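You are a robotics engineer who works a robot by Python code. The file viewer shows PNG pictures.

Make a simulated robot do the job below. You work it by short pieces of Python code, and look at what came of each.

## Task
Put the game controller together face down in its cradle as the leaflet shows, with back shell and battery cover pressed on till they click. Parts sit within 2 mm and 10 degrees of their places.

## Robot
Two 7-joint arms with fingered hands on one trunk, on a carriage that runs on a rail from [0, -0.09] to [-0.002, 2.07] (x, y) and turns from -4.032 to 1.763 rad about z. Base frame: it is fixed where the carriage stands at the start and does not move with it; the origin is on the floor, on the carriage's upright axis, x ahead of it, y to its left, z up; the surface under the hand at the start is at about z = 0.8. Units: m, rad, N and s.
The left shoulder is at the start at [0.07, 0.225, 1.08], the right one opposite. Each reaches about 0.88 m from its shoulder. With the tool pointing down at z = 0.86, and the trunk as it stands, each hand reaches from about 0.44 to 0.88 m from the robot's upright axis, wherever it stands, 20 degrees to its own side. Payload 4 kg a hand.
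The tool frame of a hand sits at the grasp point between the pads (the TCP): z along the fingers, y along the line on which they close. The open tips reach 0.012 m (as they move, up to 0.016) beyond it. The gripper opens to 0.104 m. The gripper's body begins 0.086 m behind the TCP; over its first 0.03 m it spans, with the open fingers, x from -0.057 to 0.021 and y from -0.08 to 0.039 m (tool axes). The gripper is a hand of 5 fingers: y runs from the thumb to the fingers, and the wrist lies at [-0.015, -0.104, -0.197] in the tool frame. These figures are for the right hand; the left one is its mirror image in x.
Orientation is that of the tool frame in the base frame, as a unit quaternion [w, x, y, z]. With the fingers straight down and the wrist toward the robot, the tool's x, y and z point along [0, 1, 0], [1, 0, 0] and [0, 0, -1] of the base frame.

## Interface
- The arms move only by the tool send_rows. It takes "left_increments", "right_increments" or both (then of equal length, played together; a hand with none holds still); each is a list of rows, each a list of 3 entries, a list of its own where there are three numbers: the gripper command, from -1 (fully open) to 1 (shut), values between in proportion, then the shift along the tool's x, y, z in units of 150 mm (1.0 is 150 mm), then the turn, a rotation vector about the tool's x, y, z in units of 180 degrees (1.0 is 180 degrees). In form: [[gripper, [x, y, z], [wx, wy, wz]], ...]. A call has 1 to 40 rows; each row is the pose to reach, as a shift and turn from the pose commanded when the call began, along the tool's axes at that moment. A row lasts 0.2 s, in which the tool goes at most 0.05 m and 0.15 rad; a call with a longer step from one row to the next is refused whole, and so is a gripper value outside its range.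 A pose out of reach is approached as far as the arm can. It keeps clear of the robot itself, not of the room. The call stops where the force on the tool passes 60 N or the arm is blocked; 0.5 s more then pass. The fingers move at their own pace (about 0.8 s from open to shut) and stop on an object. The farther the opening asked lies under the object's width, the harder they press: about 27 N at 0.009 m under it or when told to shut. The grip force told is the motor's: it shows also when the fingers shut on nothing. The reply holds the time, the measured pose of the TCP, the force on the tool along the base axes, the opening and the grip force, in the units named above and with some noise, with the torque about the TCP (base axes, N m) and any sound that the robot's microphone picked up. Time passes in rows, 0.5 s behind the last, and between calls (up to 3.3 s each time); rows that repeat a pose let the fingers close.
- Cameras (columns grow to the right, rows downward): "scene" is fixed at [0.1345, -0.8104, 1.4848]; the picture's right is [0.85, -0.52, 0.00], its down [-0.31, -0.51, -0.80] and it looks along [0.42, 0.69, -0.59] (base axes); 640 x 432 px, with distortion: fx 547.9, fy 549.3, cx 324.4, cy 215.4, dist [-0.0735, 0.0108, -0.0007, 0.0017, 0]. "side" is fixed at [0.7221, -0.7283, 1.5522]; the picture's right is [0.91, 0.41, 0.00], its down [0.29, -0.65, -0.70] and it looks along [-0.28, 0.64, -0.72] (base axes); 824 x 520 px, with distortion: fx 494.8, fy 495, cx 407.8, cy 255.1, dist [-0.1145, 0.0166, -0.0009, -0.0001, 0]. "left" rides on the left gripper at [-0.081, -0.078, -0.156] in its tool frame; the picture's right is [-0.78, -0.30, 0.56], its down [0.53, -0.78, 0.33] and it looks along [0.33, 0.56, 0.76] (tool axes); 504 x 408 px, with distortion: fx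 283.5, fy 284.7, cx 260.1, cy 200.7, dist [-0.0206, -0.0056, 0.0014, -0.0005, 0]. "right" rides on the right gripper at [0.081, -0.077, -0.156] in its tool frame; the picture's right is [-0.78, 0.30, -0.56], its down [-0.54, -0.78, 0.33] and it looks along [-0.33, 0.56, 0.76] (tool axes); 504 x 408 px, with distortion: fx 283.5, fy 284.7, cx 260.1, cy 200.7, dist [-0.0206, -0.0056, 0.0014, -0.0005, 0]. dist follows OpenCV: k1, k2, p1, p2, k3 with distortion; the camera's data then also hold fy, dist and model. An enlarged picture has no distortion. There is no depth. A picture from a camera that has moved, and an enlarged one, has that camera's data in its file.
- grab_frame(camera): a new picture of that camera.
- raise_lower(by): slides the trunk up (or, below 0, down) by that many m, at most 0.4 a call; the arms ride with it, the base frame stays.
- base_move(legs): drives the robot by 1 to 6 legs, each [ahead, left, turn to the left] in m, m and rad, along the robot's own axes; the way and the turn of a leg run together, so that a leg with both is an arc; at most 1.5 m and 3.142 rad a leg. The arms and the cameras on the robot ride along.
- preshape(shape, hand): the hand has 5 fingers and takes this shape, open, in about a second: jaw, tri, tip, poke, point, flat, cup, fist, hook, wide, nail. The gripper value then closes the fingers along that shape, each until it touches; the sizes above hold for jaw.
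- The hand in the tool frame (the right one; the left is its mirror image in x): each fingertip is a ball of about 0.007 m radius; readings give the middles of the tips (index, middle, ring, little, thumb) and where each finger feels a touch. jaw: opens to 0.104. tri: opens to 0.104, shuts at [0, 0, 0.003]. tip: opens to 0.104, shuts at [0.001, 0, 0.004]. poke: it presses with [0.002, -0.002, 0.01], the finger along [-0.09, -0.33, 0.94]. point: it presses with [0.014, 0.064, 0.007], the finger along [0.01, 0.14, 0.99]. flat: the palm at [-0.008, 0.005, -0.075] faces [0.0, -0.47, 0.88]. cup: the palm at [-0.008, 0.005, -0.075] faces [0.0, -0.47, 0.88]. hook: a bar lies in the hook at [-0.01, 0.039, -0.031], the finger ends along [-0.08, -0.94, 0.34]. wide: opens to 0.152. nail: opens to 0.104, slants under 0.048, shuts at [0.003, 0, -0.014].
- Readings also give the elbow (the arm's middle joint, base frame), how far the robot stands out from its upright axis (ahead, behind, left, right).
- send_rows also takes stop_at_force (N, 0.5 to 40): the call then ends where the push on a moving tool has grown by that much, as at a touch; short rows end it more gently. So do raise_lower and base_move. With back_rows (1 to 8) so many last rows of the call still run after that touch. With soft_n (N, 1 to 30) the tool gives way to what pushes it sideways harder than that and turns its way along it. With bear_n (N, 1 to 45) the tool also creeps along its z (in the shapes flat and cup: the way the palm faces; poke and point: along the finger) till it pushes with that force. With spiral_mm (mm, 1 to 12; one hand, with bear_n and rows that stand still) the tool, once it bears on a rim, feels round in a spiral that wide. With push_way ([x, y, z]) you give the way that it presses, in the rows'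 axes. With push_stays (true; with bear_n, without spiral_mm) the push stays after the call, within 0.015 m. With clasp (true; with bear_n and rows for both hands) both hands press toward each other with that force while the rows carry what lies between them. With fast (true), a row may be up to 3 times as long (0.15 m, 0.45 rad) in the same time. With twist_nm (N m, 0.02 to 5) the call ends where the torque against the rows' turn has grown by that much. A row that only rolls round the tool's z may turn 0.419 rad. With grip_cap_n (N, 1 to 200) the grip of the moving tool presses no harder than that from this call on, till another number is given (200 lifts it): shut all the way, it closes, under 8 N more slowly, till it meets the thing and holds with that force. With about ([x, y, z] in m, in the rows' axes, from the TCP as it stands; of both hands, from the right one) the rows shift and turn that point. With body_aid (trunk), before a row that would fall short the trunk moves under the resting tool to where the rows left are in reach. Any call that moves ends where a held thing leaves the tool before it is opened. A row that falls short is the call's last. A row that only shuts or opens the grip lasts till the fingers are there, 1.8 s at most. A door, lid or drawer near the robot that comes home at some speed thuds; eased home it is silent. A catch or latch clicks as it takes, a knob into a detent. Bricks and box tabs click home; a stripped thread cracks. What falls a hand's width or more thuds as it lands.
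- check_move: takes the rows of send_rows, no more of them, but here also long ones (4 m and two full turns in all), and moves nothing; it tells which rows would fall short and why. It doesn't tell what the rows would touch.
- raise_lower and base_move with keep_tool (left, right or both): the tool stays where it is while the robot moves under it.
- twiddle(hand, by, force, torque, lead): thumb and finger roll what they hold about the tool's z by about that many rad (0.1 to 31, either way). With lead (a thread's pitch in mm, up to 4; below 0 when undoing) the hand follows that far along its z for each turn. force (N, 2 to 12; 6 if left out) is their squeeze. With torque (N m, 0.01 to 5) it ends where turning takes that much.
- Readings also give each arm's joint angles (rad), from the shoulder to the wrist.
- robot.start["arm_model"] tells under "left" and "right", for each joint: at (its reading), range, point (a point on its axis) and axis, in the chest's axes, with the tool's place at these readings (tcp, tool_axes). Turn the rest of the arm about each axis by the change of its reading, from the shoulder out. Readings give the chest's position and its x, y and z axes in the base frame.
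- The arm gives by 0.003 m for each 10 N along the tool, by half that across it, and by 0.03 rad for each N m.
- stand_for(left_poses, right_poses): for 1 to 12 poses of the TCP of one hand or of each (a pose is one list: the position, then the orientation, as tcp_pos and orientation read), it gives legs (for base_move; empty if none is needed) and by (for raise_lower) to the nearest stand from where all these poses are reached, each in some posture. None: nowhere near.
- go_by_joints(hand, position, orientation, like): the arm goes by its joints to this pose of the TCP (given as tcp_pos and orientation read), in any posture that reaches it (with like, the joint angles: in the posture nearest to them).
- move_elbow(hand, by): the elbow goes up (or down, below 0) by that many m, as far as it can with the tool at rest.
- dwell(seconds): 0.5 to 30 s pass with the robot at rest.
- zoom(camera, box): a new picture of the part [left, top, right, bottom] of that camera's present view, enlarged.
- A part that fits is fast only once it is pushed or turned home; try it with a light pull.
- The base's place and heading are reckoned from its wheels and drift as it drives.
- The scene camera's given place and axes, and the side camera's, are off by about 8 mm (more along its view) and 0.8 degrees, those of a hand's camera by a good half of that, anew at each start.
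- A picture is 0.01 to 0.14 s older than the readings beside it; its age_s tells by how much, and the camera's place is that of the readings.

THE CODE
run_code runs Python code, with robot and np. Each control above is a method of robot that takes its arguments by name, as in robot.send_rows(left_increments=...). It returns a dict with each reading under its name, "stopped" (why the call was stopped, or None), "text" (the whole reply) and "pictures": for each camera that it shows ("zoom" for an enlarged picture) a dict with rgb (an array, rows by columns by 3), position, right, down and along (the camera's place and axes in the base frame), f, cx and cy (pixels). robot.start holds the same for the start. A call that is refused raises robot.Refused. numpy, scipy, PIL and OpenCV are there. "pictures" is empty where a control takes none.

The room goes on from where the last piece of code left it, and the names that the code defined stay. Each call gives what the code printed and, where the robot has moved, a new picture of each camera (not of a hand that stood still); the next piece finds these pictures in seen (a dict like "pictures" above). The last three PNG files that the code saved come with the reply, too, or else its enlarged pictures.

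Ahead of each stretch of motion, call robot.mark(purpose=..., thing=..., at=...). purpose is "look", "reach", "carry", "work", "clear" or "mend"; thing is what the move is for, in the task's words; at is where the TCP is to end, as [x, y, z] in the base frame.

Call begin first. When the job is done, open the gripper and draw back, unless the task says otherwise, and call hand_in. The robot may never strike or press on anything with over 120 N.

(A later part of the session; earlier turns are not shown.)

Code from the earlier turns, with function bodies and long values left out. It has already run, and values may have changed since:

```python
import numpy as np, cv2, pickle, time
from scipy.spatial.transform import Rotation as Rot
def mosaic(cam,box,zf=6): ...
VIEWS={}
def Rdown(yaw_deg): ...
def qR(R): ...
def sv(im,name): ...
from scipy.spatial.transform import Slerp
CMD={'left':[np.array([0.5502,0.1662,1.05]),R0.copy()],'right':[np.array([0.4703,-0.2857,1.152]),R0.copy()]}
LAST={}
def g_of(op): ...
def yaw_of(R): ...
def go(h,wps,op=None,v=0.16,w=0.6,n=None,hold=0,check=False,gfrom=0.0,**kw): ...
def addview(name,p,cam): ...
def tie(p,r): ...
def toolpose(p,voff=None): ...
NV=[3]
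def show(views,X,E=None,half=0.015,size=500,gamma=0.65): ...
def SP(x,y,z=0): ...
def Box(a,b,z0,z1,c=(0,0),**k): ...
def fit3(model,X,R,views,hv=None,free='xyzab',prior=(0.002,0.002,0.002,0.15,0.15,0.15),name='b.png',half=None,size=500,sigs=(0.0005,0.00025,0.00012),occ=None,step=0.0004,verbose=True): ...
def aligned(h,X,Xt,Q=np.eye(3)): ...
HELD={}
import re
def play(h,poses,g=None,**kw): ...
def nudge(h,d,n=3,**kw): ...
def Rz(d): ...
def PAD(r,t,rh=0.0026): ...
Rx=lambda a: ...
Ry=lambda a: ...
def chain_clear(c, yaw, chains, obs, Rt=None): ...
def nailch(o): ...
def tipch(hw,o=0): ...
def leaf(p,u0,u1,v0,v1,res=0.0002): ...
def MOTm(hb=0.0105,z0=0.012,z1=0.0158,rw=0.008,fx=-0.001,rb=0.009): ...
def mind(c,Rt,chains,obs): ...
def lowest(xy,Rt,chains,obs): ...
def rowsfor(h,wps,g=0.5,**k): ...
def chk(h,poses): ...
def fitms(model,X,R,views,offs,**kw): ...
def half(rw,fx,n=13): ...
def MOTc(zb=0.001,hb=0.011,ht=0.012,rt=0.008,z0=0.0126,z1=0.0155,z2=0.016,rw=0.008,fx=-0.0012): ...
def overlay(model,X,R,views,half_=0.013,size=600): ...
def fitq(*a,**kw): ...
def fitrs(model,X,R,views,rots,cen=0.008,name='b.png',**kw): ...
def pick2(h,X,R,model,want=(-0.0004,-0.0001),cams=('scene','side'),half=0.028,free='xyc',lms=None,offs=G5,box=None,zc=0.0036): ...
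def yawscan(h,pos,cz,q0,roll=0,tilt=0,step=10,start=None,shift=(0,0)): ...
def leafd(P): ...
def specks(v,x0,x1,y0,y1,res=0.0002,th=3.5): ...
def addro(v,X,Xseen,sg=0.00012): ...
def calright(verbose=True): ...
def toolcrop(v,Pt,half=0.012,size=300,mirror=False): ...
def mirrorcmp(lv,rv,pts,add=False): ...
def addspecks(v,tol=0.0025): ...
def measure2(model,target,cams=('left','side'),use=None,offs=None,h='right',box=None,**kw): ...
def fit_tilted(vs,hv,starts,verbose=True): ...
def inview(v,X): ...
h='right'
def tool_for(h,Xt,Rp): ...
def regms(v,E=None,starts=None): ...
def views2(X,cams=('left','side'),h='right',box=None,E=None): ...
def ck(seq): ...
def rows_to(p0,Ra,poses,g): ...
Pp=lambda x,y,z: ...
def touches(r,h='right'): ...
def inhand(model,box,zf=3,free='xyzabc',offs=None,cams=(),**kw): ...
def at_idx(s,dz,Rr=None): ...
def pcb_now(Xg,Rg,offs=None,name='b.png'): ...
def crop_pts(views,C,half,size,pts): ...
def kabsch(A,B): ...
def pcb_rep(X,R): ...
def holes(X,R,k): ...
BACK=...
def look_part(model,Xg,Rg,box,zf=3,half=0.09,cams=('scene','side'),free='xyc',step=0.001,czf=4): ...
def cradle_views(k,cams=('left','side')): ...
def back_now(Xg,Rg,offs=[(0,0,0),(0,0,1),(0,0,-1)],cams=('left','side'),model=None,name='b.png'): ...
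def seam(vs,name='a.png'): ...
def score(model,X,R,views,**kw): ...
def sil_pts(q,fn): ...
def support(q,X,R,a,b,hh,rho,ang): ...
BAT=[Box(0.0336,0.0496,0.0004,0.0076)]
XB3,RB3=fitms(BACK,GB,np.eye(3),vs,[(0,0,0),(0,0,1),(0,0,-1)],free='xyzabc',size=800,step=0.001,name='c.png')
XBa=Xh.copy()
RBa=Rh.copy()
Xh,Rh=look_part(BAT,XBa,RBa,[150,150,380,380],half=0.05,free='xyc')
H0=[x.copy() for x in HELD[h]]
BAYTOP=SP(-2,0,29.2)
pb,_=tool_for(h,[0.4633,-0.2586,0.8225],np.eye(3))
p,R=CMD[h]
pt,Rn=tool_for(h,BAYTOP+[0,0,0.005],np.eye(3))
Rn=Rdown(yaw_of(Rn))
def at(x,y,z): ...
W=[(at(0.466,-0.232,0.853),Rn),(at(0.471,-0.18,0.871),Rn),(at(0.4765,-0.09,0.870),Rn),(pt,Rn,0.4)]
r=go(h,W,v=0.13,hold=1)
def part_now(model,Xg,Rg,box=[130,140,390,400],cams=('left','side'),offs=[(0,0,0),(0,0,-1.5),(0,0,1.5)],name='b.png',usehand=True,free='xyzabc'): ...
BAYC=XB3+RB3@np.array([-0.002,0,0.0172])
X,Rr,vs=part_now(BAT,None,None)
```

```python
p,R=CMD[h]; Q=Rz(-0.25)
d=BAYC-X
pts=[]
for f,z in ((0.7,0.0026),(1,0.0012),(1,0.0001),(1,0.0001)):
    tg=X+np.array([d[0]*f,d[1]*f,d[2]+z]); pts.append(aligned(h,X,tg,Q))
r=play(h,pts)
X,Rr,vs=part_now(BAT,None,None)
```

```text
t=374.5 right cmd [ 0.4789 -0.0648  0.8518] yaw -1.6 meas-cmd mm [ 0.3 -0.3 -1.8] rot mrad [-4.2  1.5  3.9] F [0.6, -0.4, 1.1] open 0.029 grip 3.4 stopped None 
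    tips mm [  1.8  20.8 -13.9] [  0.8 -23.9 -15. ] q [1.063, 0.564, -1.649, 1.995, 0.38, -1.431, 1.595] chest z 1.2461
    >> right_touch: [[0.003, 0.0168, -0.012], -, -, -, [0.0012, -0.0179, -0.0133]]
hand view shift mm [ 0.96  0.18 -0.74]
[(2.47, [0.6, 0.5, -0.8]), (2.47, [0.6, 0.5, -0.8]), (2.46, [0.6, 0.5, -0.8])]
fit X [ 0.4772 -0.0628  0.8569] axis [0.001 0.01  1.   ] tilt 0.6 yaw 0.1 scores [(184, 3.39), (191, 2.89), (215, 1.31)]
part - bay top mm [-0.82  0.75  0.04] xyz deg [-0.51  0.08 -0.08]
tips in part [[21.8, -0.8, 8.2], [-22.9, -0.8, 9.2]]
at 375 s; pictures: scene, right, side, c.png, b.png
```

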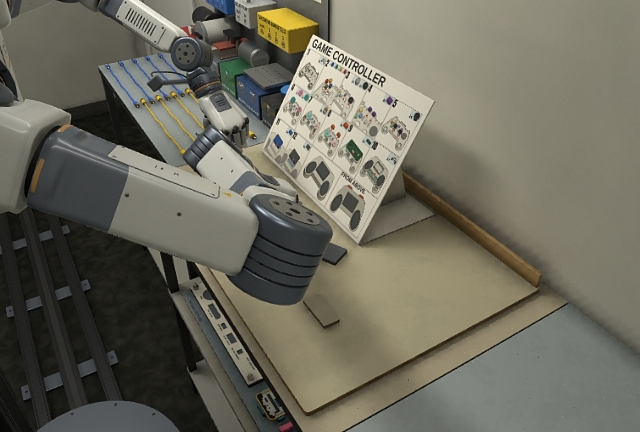

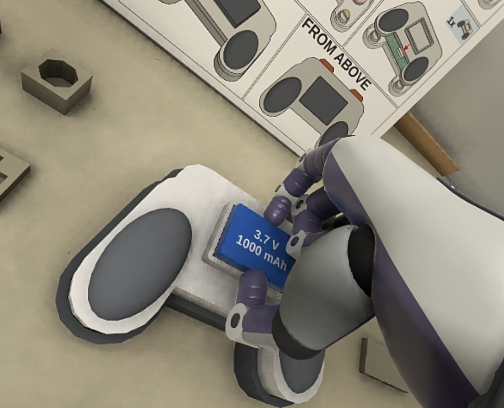

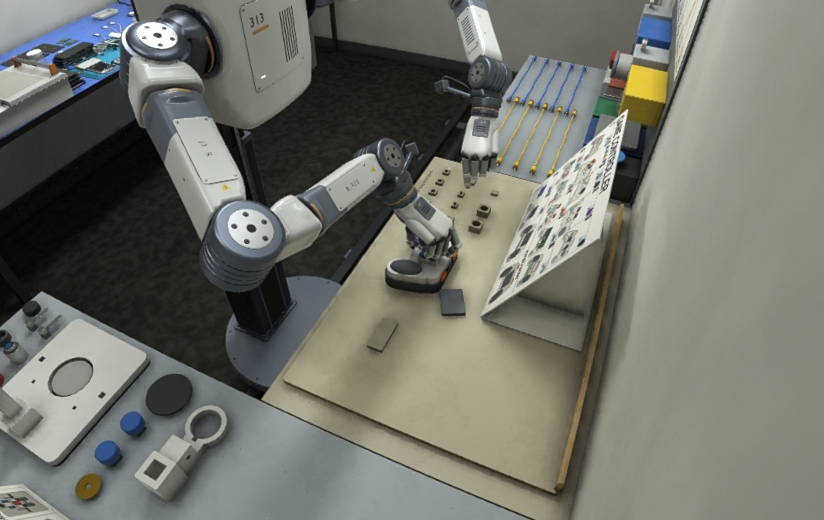

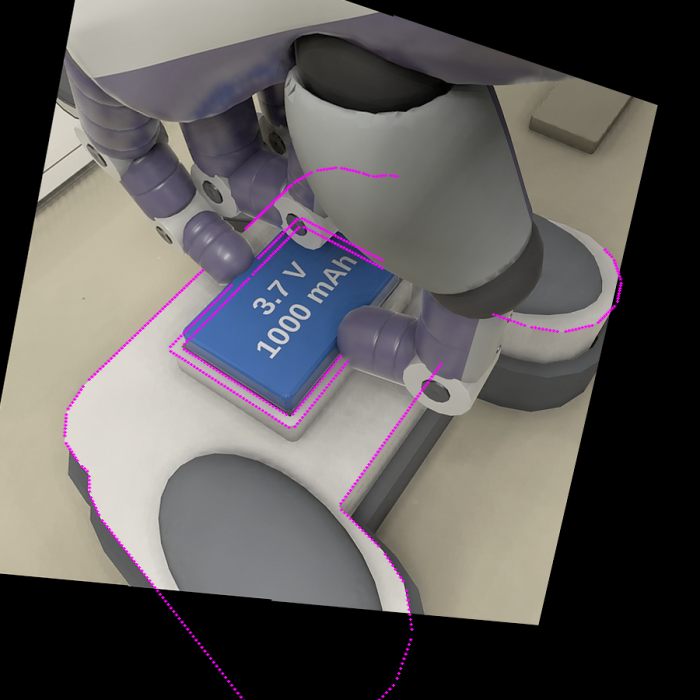

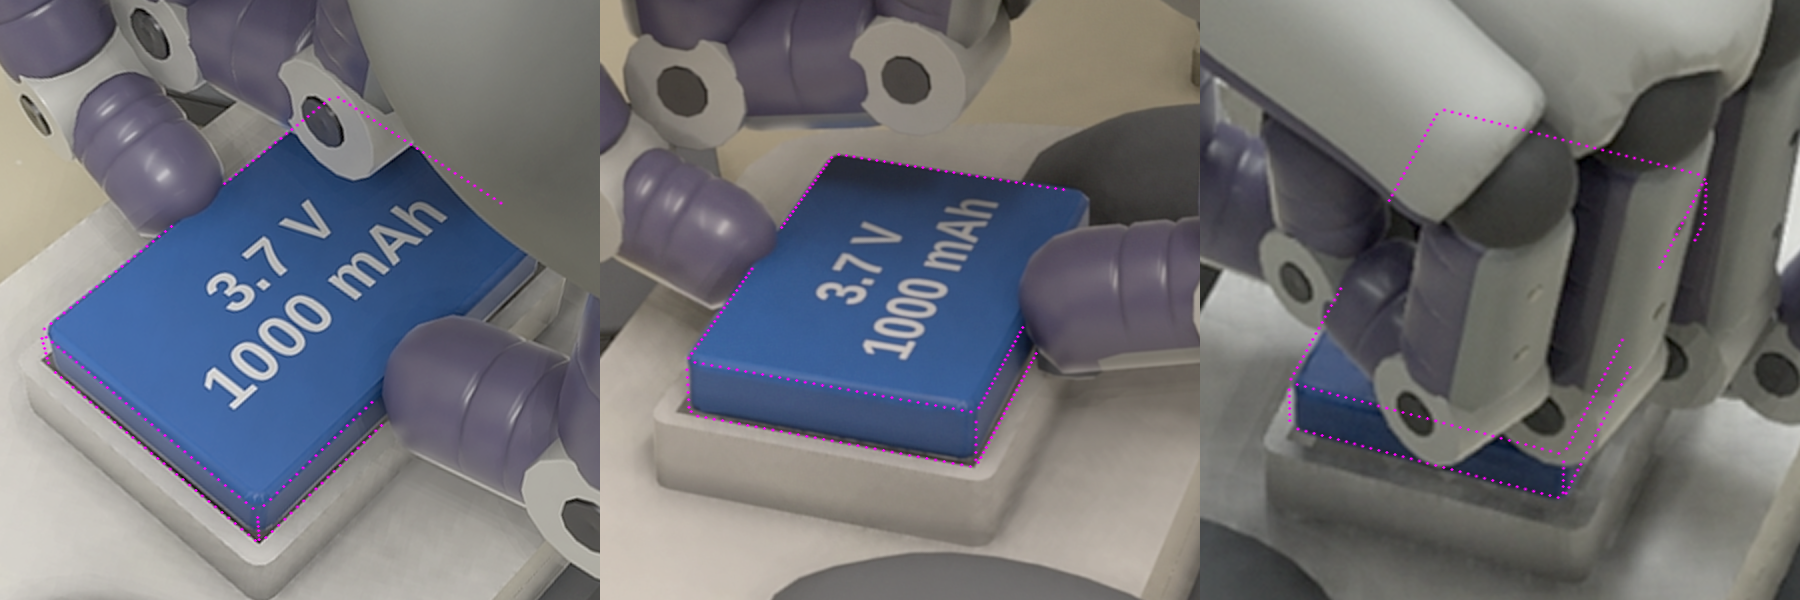

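```python
def blueview(v):
    q=dict(VIEWS[v]); im=q['rgb'].astype(np.float32); s=(im[...,2]-im[...,0])/(im.sum(-1)+8); g=np.clip((s-0.02)/0.16,0,1)*200+20
    q['rgb']=np.repeat(g[...,None],3,2).astype(np.uint8); VIEWS[v+'b']=q; return v+'b'
print(vs)
k=int(vs[0][5:])
BATs=[Box(0.0334,0.0494,0.0003,0.0077)]
out={}
for kk in (k-1,k):
    V_=[blueview(c+str(kk)) for c in ('right','left','side')]
    Xg=X+([0.0014,-0.0011,0.0037] if kk<k else [0,0,0])
    Xk,Rk=fitms(BATs,Xg,Rr,V_,[(0,0,0),(0.5,-0.5,0)],hv='right%d'%kk,free='xyzabc',size=600,step=0.001,name='b.png' if kk==k else 'c.png')
    t,Rt=toolpose(VIEWS['right%d'%kk]); t=t-VIEWS['right%d'%kk]['shift']
    print(kk,((Xk-BAYC)*1e3).round(2),Rot.from_matrix(RB3.T@Rk).as_euler('xyz',degrees=True).round(2),'in tool',(Rt.T@(Xk-t)*1e3).round(2)); out[kk]=(Xk,Rk)
sv(np.hstack([show([vs[1]],BAYC+[0.0175,0.0255,0],half=0.008,size=600),show([vs[1]],BAYC+[-0.0175,0.0255,0],half=0.008,size=600),show([vs[2]],BAYC+[0,-0.0255,0],half=0.024,size=600)]),'a.png')
```

```text
['right157', 'left157', 'side157']
[(2.73, [0.2, -0.0, -0.1]), (2.73, [0.2, -0.0, -0.1])]
fit X [ 0.4788 -0.0639  0.8605] axis [ 0.02  -0.006  1.   ] tilt 1.2 yaw 0.1 scores [(179, 3.04), (186, 3.63), (207, 1.66)]
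156 [ 0.8  -0.36  3.67] [ 0.43  1.16 -0.08] in tool [ 1.72 -0.8  -5.86]
[(2.71, [0.2, -0.3, 0.1]), (2.71, [0.2, -0.3, 0.1])]
fit X [ 0.4774 -0.0631  0.857 ] axis [ 0.017 -0.005  1.   ] tilt 1.0 yaw 0.2 scores [(180, 3.09), (185, 3.58), (210, 1.63)]
157 [-0.6   0.44  0.16] [ 0.38  0.99 -0.01] in tool [ 1.73 -0.79 -5.87]
at 375 s; pictures: c.png, b.png, a.png
```

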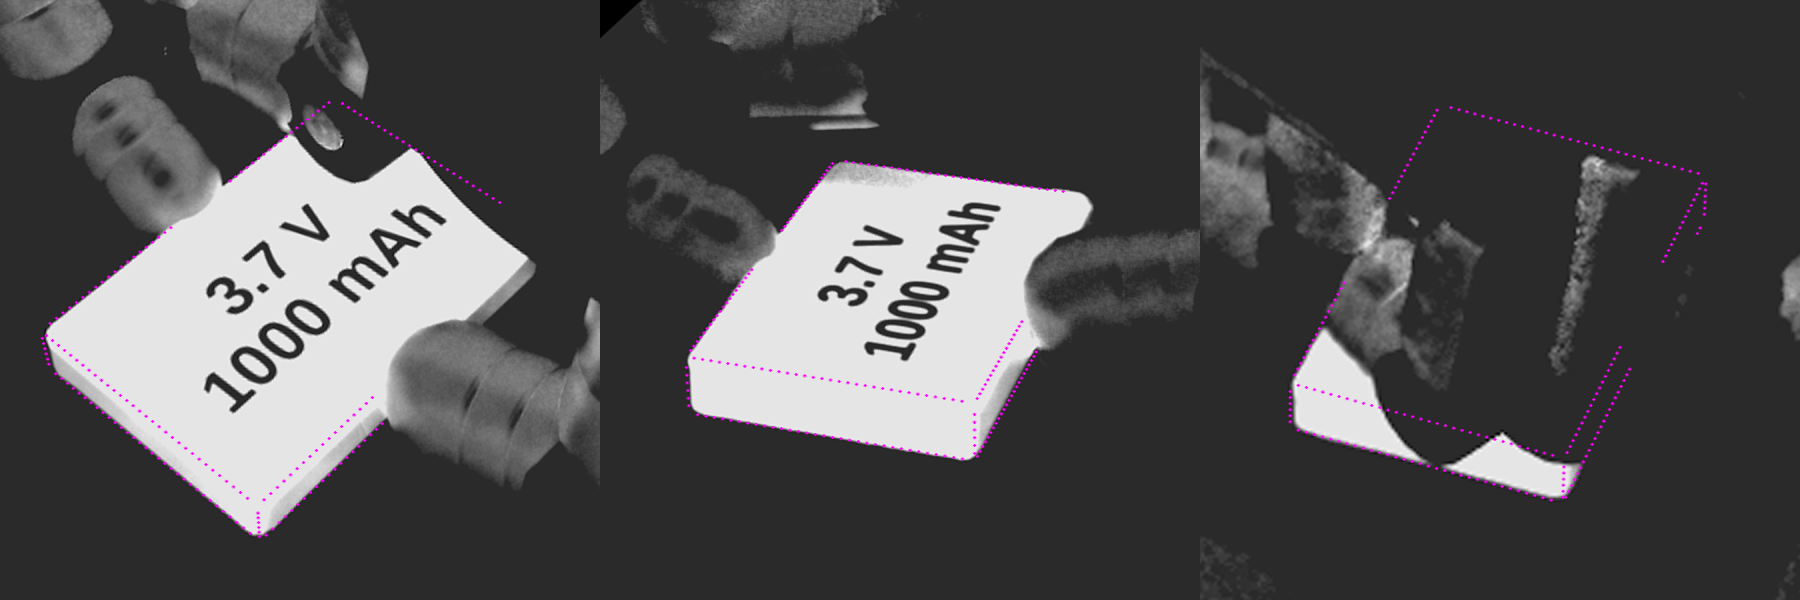

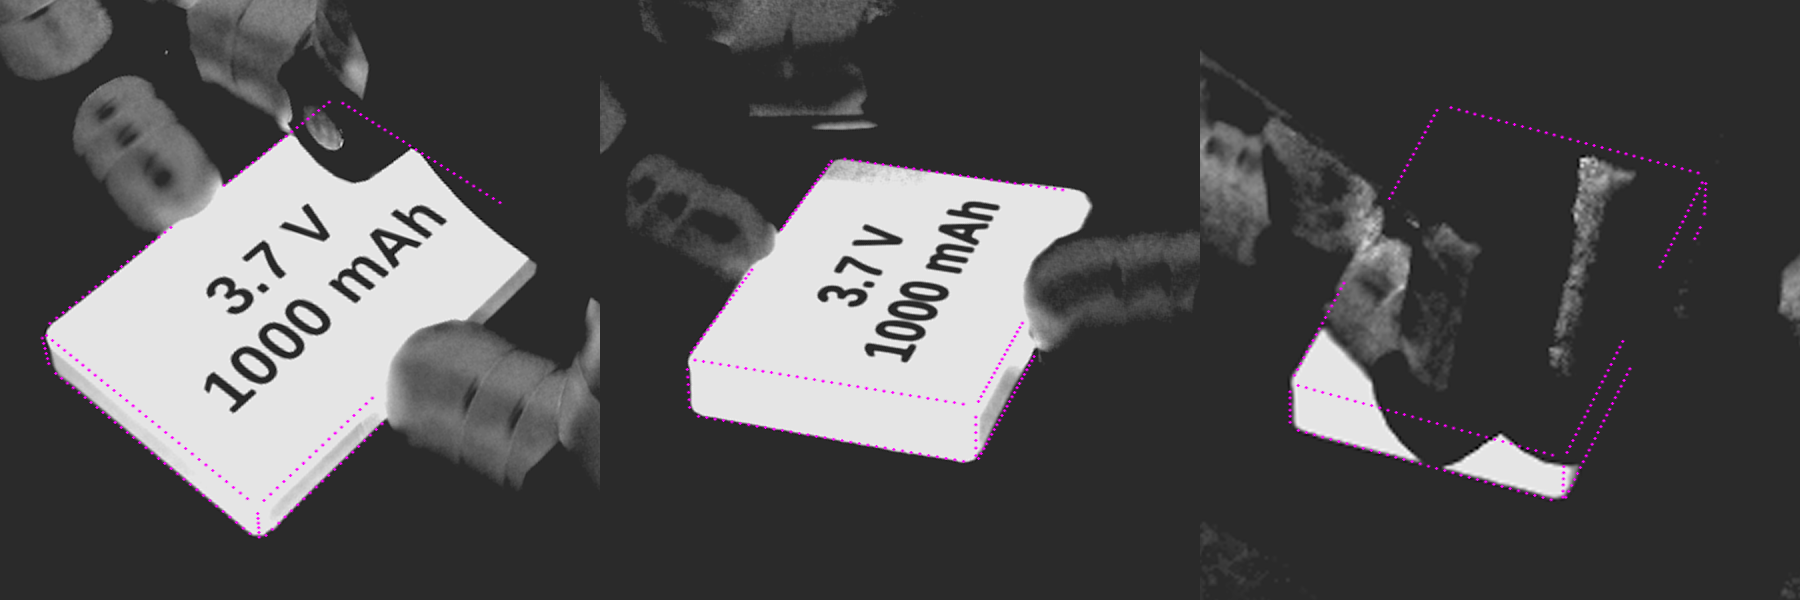

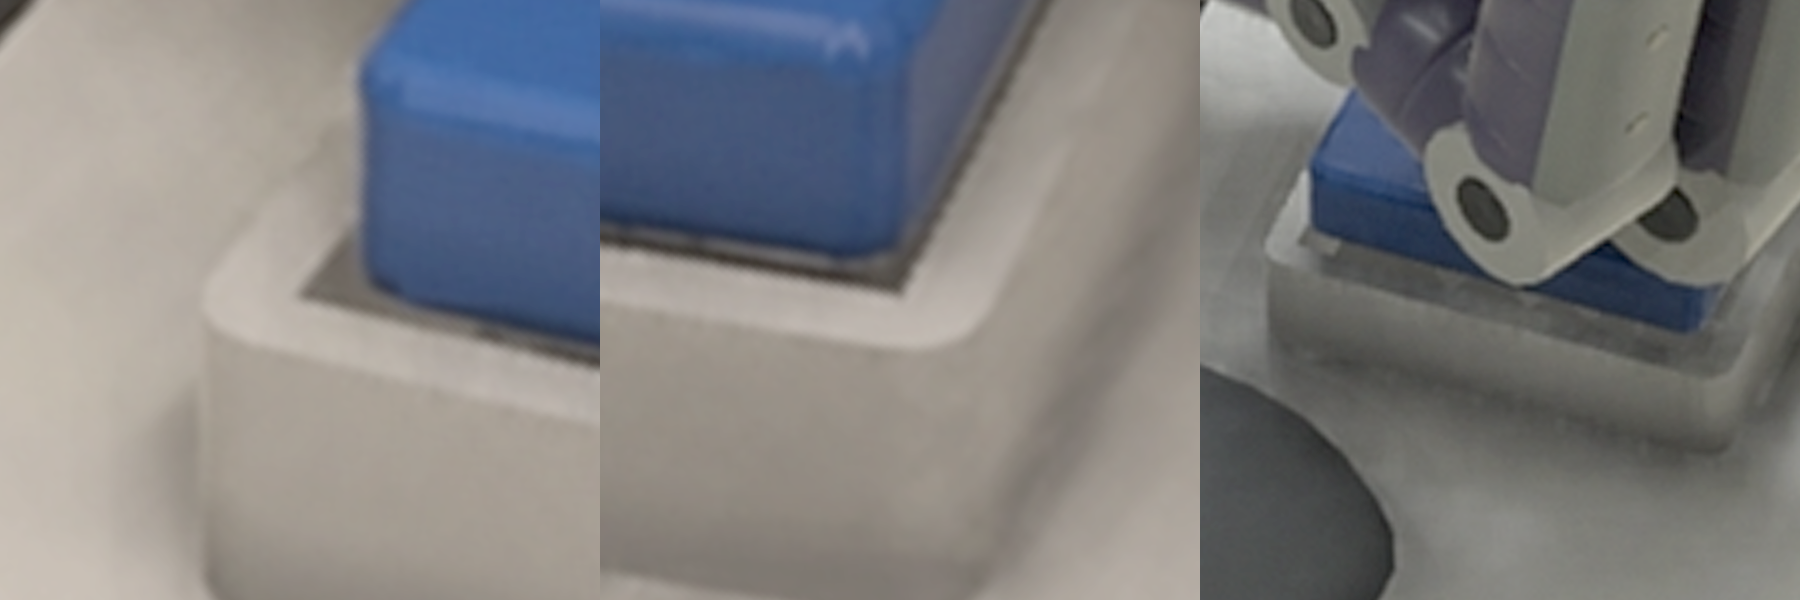

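```python
X,Rr=out[k]
r=nudge(h,(0.55,-0.4,-0.35),n=2)
def bat_now(Xg,Rg):
    k=NV[0]; NV[0]+=1; hv=h+str(k)
    p_=addview(hv,mosaic(h,[130,140,390,400],3),h); tie(p_,LAST['r'])
    vs=cradle_views(k,('left','side'))
    Xb,Rb=fit3(BACK,XB3,RB3,[hv],hv=hv,free='xyz',step=0.001,name=None,verbose=False,prior=(0.003,)*3+(0.1,)*3)
    p_['shift']=Xb-XB3
    V_=[blueview(v) for v in [hv]+vs]
    Xk,Rk=fitms(BATs,Xg,Rg,V_,[(0,0,0),(0.5,-0.5,-0.5)],hv=hv,free='xyzabc',size=600,step=0.001,name='b.png')
    t,Rt=toolpose(p_); t=t-p_['shift']
    print(k,((Xk-BAYC)*1e3).round(2),Rot.from_matrix(RB3.T@Rk).as_euler('xyz',degrees=True).round(2),'in tool',(Rt.T@(Xk-t)*1e3).round(2))
    sv(show([hv]+vs,BAYC,half=0.04,size=600),'a.png'); return Xk,Rk
X,Rr=bat_now(X+[0.0004,-0.0003,-0.0003],Rr)
```

```text
t=375.0 right cmd [ 0.4795 -0.0652  0.8514] yaw -1.6 meas-cmd mm [-0.3  0.  -1.4] rot mrad [-4.2  1.5  3.9] F [0.4, -1.1, -0.8] open 0.029 grip 4.1 stopped None 
    tips mm [  1.8  20.8 -13.9] [  0.8 -23.9 -15. ] q [1.063, 0.564, -1.649, 1.997, 0.38, -1.431, 1.595] chest z 1.2461
    >> right_touch: [[0.0023, 0.0155, -0.0124], -, -, -, [0.0007, -0.0174, -0.0132]]
[(2.72, [-0.4, 0.3, 0.3]), (2.72, [-0.4, 0.3, 0.3])]
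fit X [ 0.4774 -0.0632  0.8571] axis [ 0.019 -0.005  1.   ] tilt 1.2 yaw 0.2 scores [(180, 3.12), (184, 3.61), (209, 1.61)]
158 [-0.62  0.4   0.19] [0.38 1.12 0.  ] in tool [ 1.73 -0.77 -5.83]
at 375 s; pictures: scene, side, b.png, a.png
```

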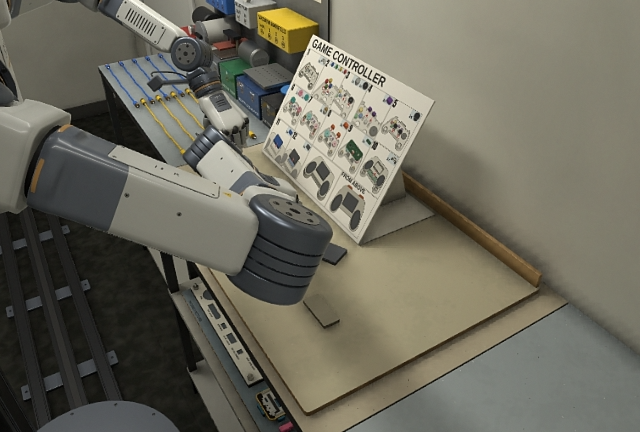

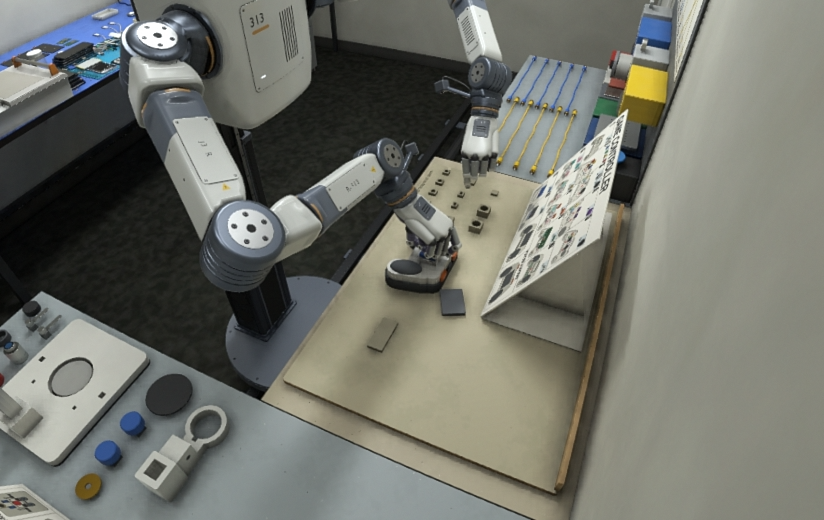

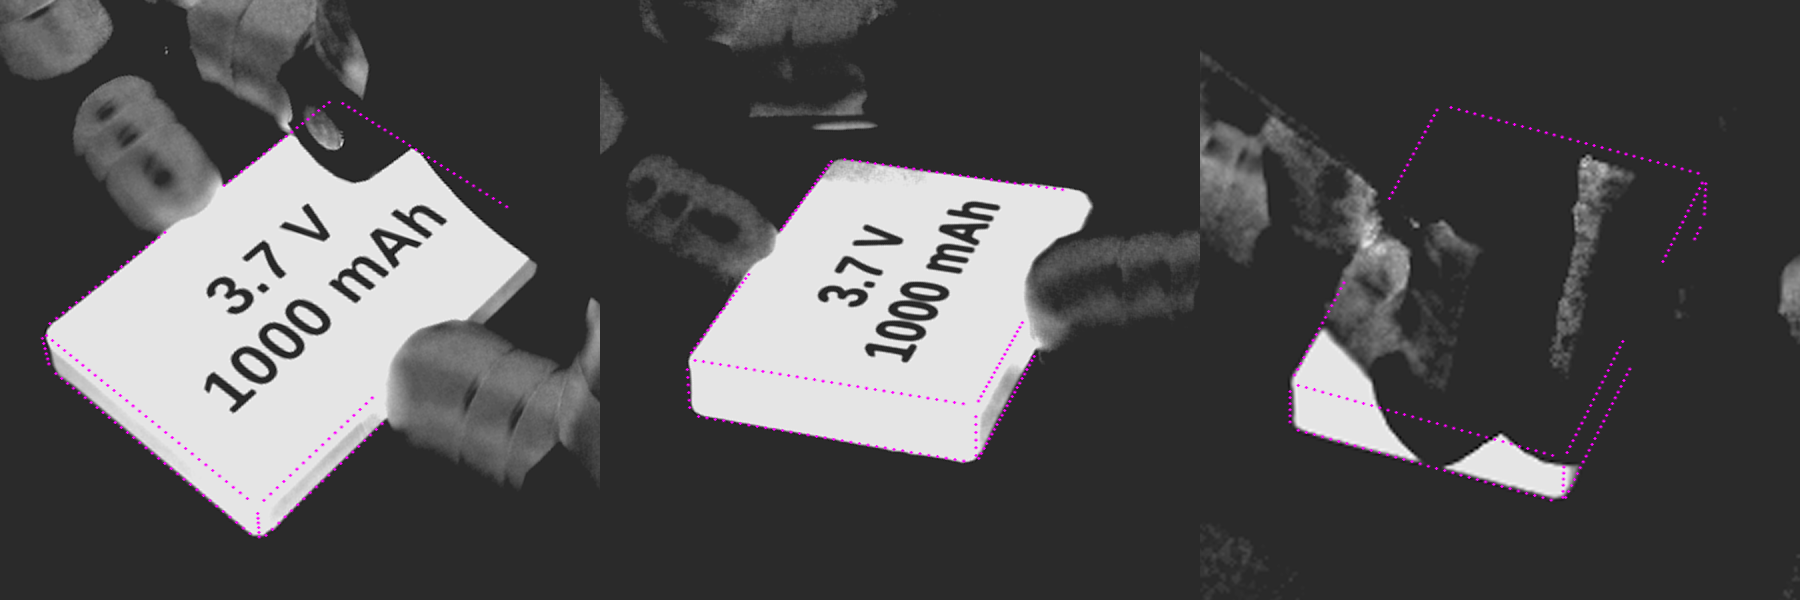

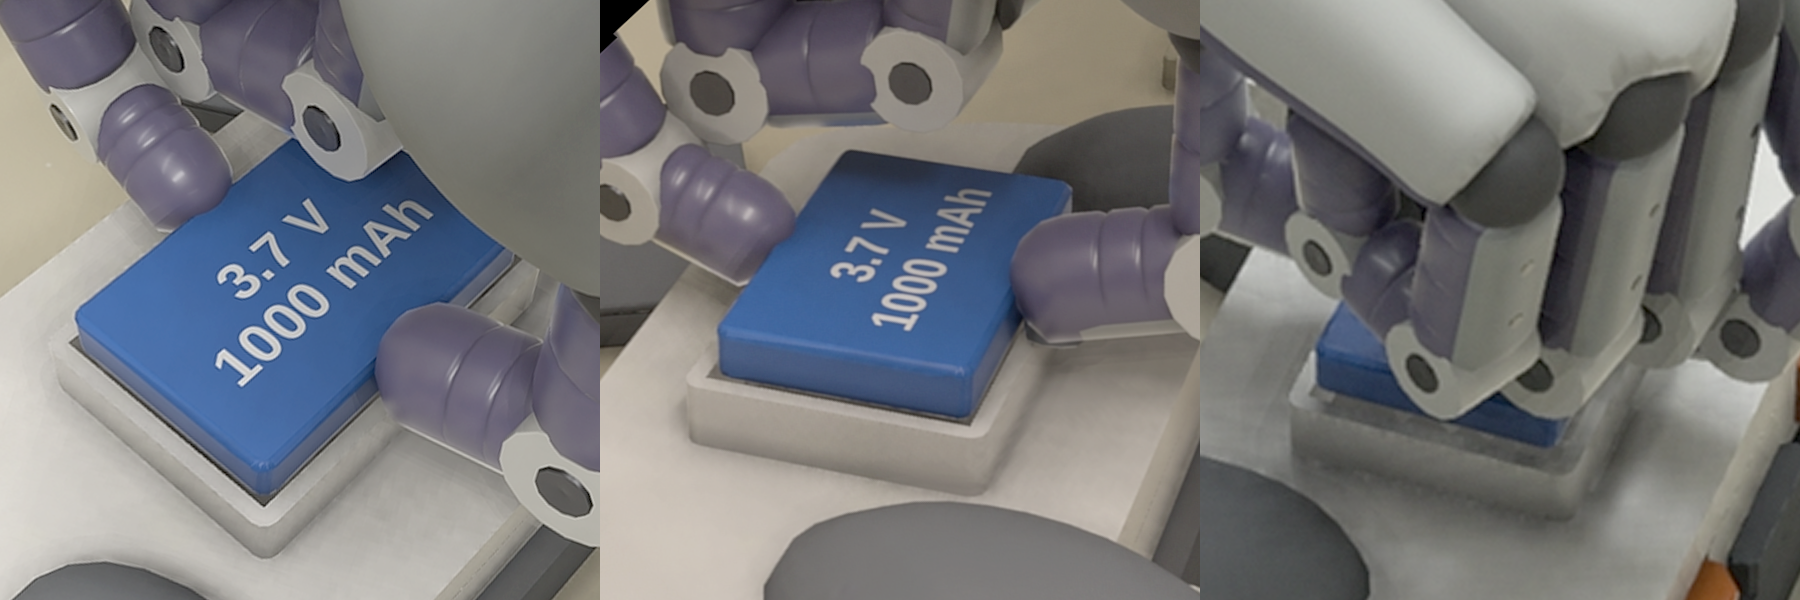

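```python
r=nudge(h,(0.55,-0.35,-0.3),n=2)
X,Rr=bat_now(X+[0.0004,-0.0003,-0.0003],Rr)
```

```text
t=375.5 right cmd [ 0.48   -0.0656  0.8511] yaw -1.6 meas-cmd mm [-0.1  0.9 -0. ] rot mrad [-2.8  0.   6.7] F [-0.7, 0.4, 1.3] open 0.0294 grip 3.4 stopped None 
    tips mm [  1.8  20.8 -13.9] [  0.8 -23.9 -15. ] q [1.063, 0.565, -1.649, 1.993, 0.38, -1.428, 1.595] chest z 1.2461
    >> right_touch: [[0.003, 0.0156, -0.0109], -, -, -, [0.0015, -0.018, -0.0132]]
[(2.67, [0.4, 0.0, -0.2]), (2.66, [0.4, 0.0, -0.2])]
fit X [ 0.4782 -0.0635  0.8566] axis [-0.002 -0.008  1.   ] tilt 0.5 yaw 0.2 scores [(179, 3.07), (185, 3.49), (207, 1.57)]
159 [ 0.18  0.14 -0.28] [ 0.54 -0.11  0.04] in tool [ 1.87 -0.88 -5.79]
at 376 s; pictures: scene, side, b.png, a.png
```

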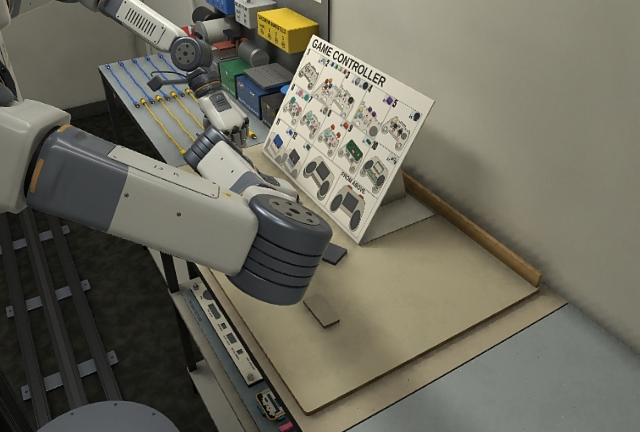

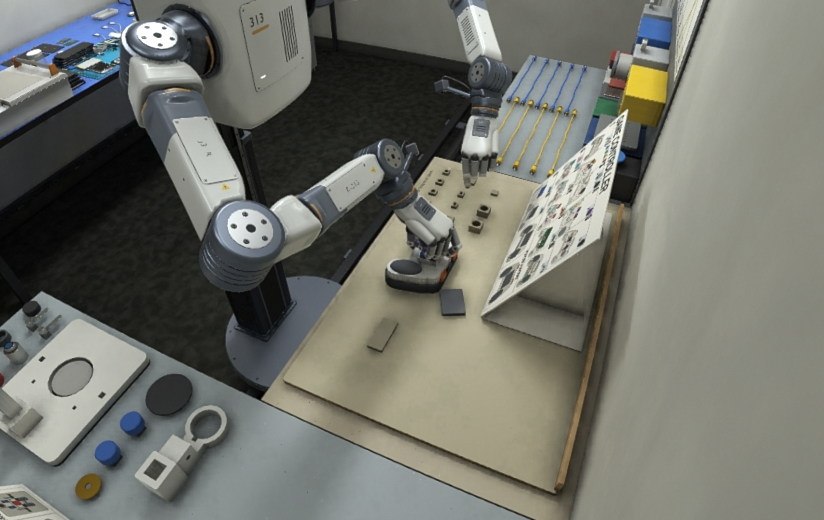

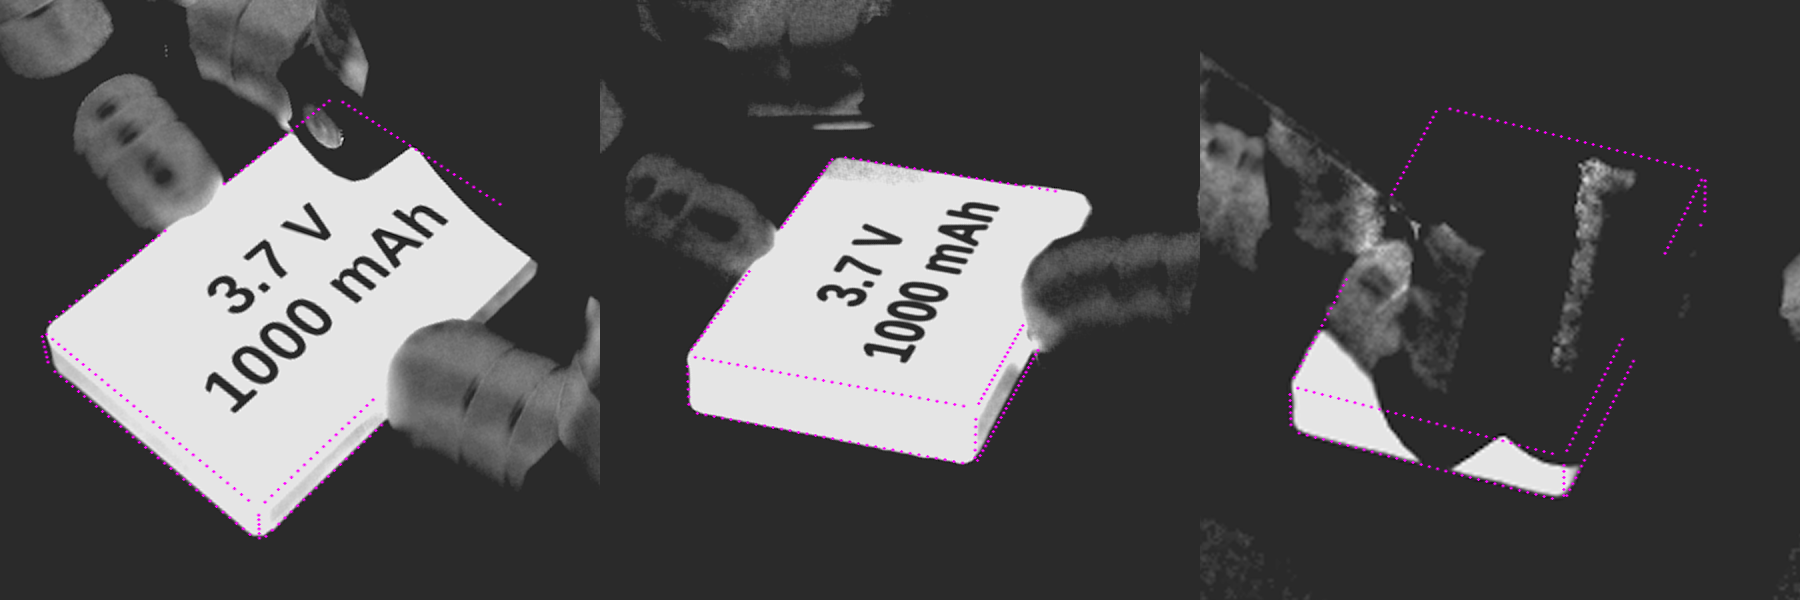

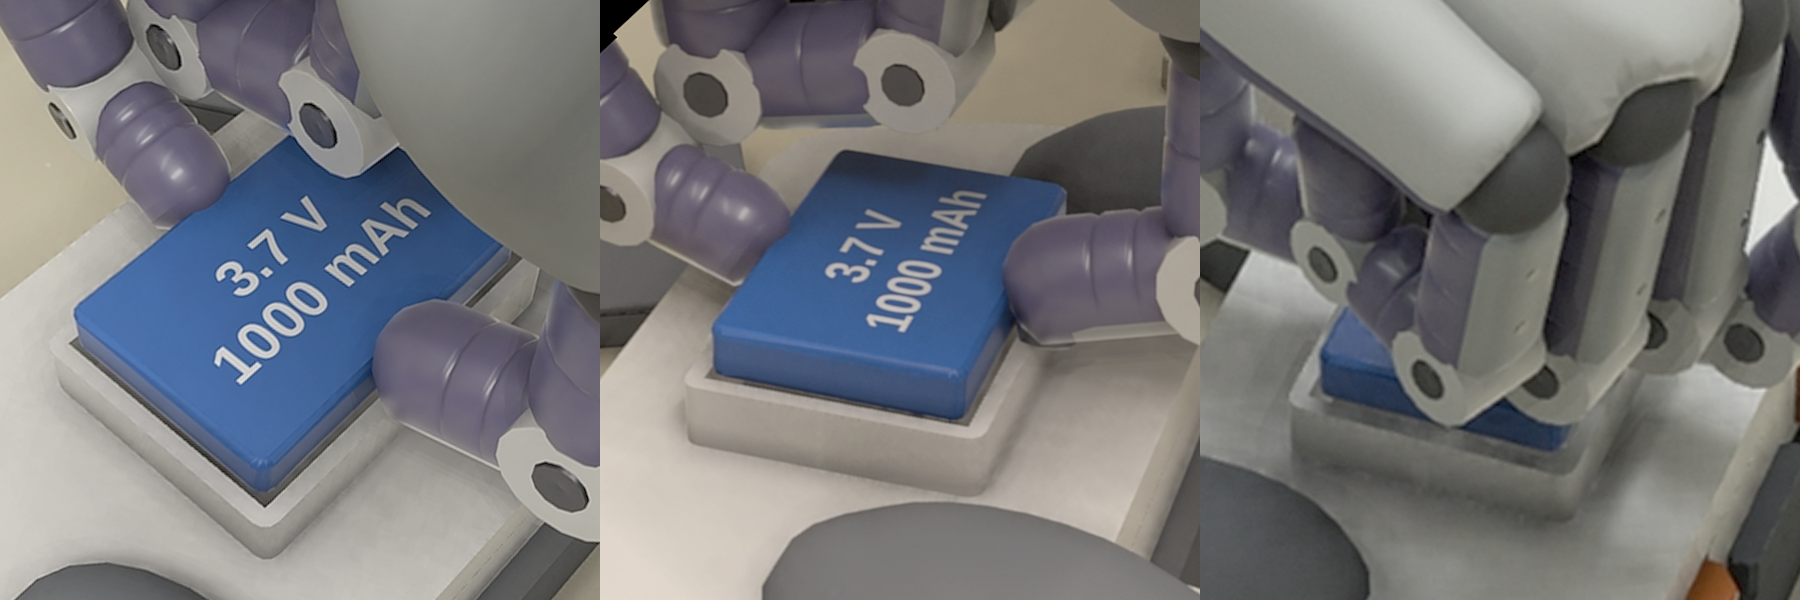

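```python
robot.mark(purpose='clear',thing='battery',at=[float(x) for x in CMD[h][0]])
p,R=CMD[h]
r=play(h,[(p,R)],[g_of(0.043)])
k=NV[0]; NV[0]+=1; hv=h+str(k)
p_=addview(hv,mosaic(h,[130,140,390,400],3),h); tie(p_,LAST['r']); vs=cradle_views(k,('left','side'))
sv(show([hv]+vs,BAYC,half=0.04,size=600),'a.png')
```

```text
t=376.8 right cmd [ 0.48   -0.0656  0.8511] yaw -1.6 meas-cmd mm [-0.5  0.5 -1.7] rot mrad [-2.8  0.   5.3] F [-0.3, 0.1, 0.1] open 0.0444 grip 0.1 stopped None 
    tips mm [  0.7  28.5 -14.4] [  1.6 -30.3 -14.9] q [1.063, 0.565, -1.649, 1.991, 0.38, -1.426, 1.593] chest z 1.2461
    >> left_mean force: [0.32, 0.07, 0.01] | right_mean force: [0.05, 0.06, 1.02]
at 377 s; pictures: scene, right, side, a.png
```

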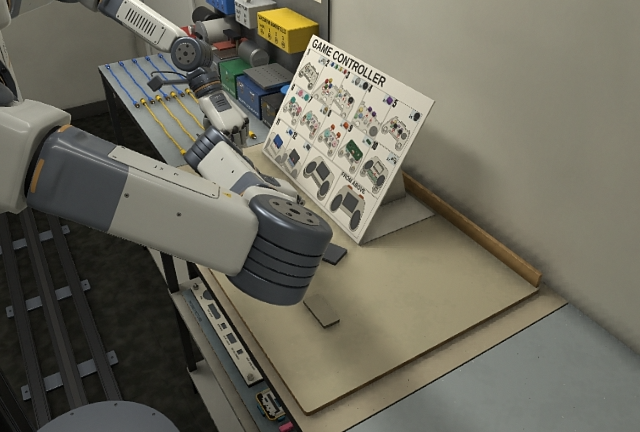

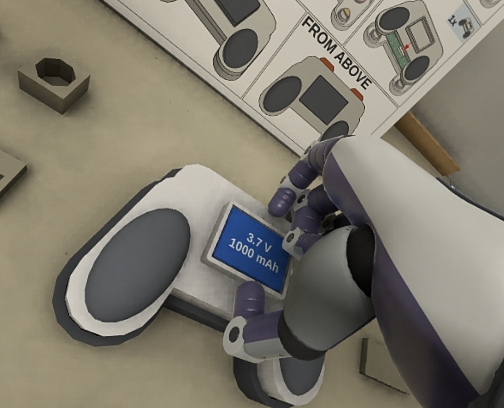

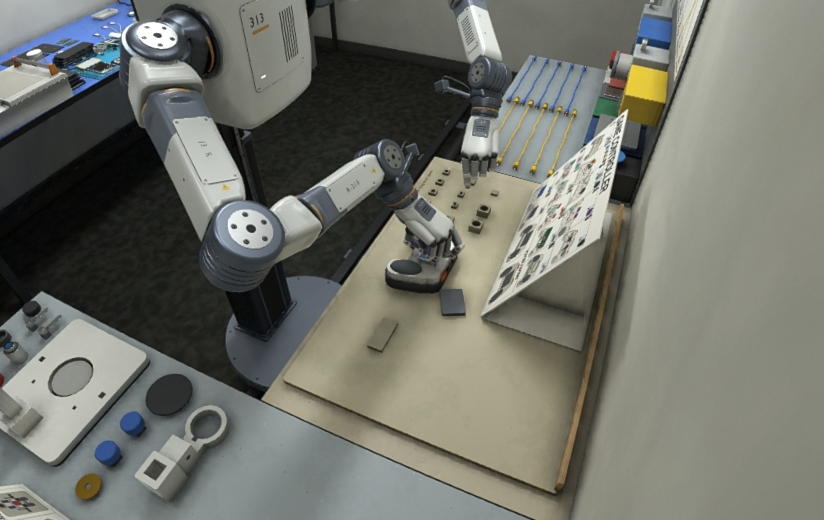

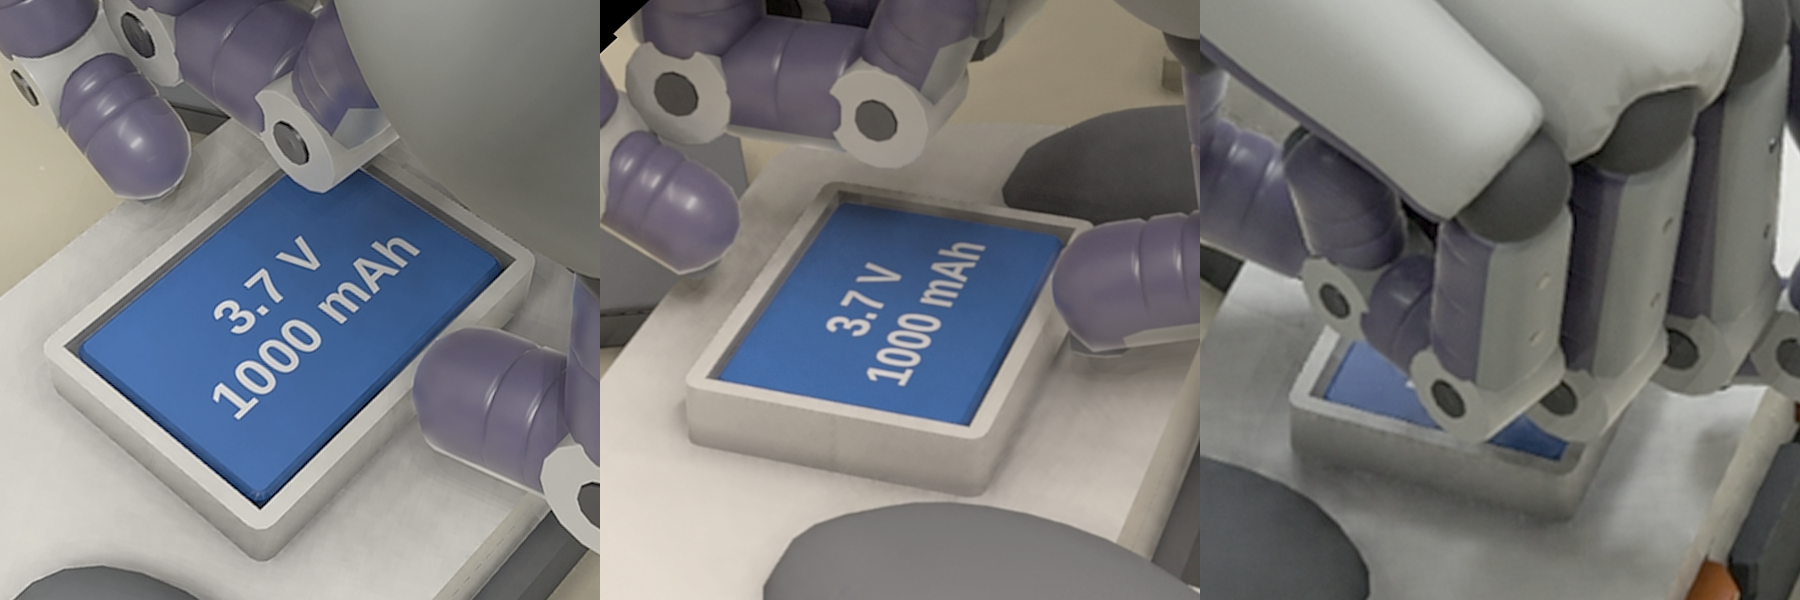

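```python
COV=[Box(0.0446,0.0606,0,0.0078)]
XCo,RCo=fit3(COV,[0.552,-0.1357,0.8096],Rz(26.2),['sceneCov','sideCov'],free='xyc',step=0.001,name=None)
yc=np.degrees(np.arctan2(RCo[1,0],RCo[0,0])); RgC=Rdown(yc)
hovC=XCo-RgC@np.array([0.0006,-0.0006,0]); hovC[2]=0.817
p,R=CMD[h]
W=[(p+[0,0,0.012],R,0.3),(p+[0.02,-0.018,0.017],Rdown(6),0.25),(np.array([hovC[0]-0.004,hovC[1]+0.003,0.862]),Rdown(yc-2)),(np.array([hovC[0],hovC[1],0.84]),RgC,0.25),(hovC,RgC,0.35)]
print([round(float(leafd(hovC-[0,0,0.014]+RgC@np.array(q))),4) for q in ((0.008,0.06,-0.035),(-0.008,0.06,-0.035),(-0.008,0.052,-0.015),(-0.03,0.045,-0.02),(-0.058,0.045,-0.025),(-0.02,0.055,-0.07))])
robot.mark(purpose='reach',thing='battery cover',at=[float(hovC[0]),float(hovC[1]),0.8036])
r=go(h,W,op=0.051,gfrom=0.25,v=0.14,check=True)
Xh,Rh=look_part(COV,XCo,RCo,[130,140,390,400],half=0.06,free='xyc')
```

```text
fit X [ 0.5519 -0.1357  0.8096] axis [0. 0. 1.] tilt 0.0 yaw 26.3 scores [(333, 2.84), (334, 2.09)]
[0.0227, 0.0166, 0.0128, 0.0123, 0.0214, 0.0333]
t=379.2 right cmd [ 0.5527 -0.136   0.817 ] yaw 26.3 meas-cmd mm [-1.3  0.3 -0.6] rot mrad [-2.3  3.8  1.7] F [0.1, 0.2, 0.3] open 0.051 grip 0.2 stopped None 
    tips mm [  0.8  32.2 -12.5] [ -0.2 -32.9 -12.3] q [1.164, 0.761, -1.735, 1.728, 0.642, -0.719, 0.935] chest z 1.2452
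[(1.99, [0.3, 1.1, 0.0]), (1.99, [0.3, 1.1, 0.0]), (1.98, [0.3, 1.1, 0.0]), (1.98, [0.3, 1.1, 0.0]), (1.57, [1.1, -0.6, 0.0])]
fit X [ 0.5522 -0.1346  0.8096] axis [0. 0. 1.] tilt 0.0 yaw 26.4 scores [(289, 1.99)]
view 161 seen-known [0.3 1.1 0. ] tips in part [[31.3, -0.2, 19.4], [-33.8, -1.2, 19.3]] hand yaw - part yaw 0.0 touch []
at 379 s; pictures: scene, right, side, b.png, a.png
```

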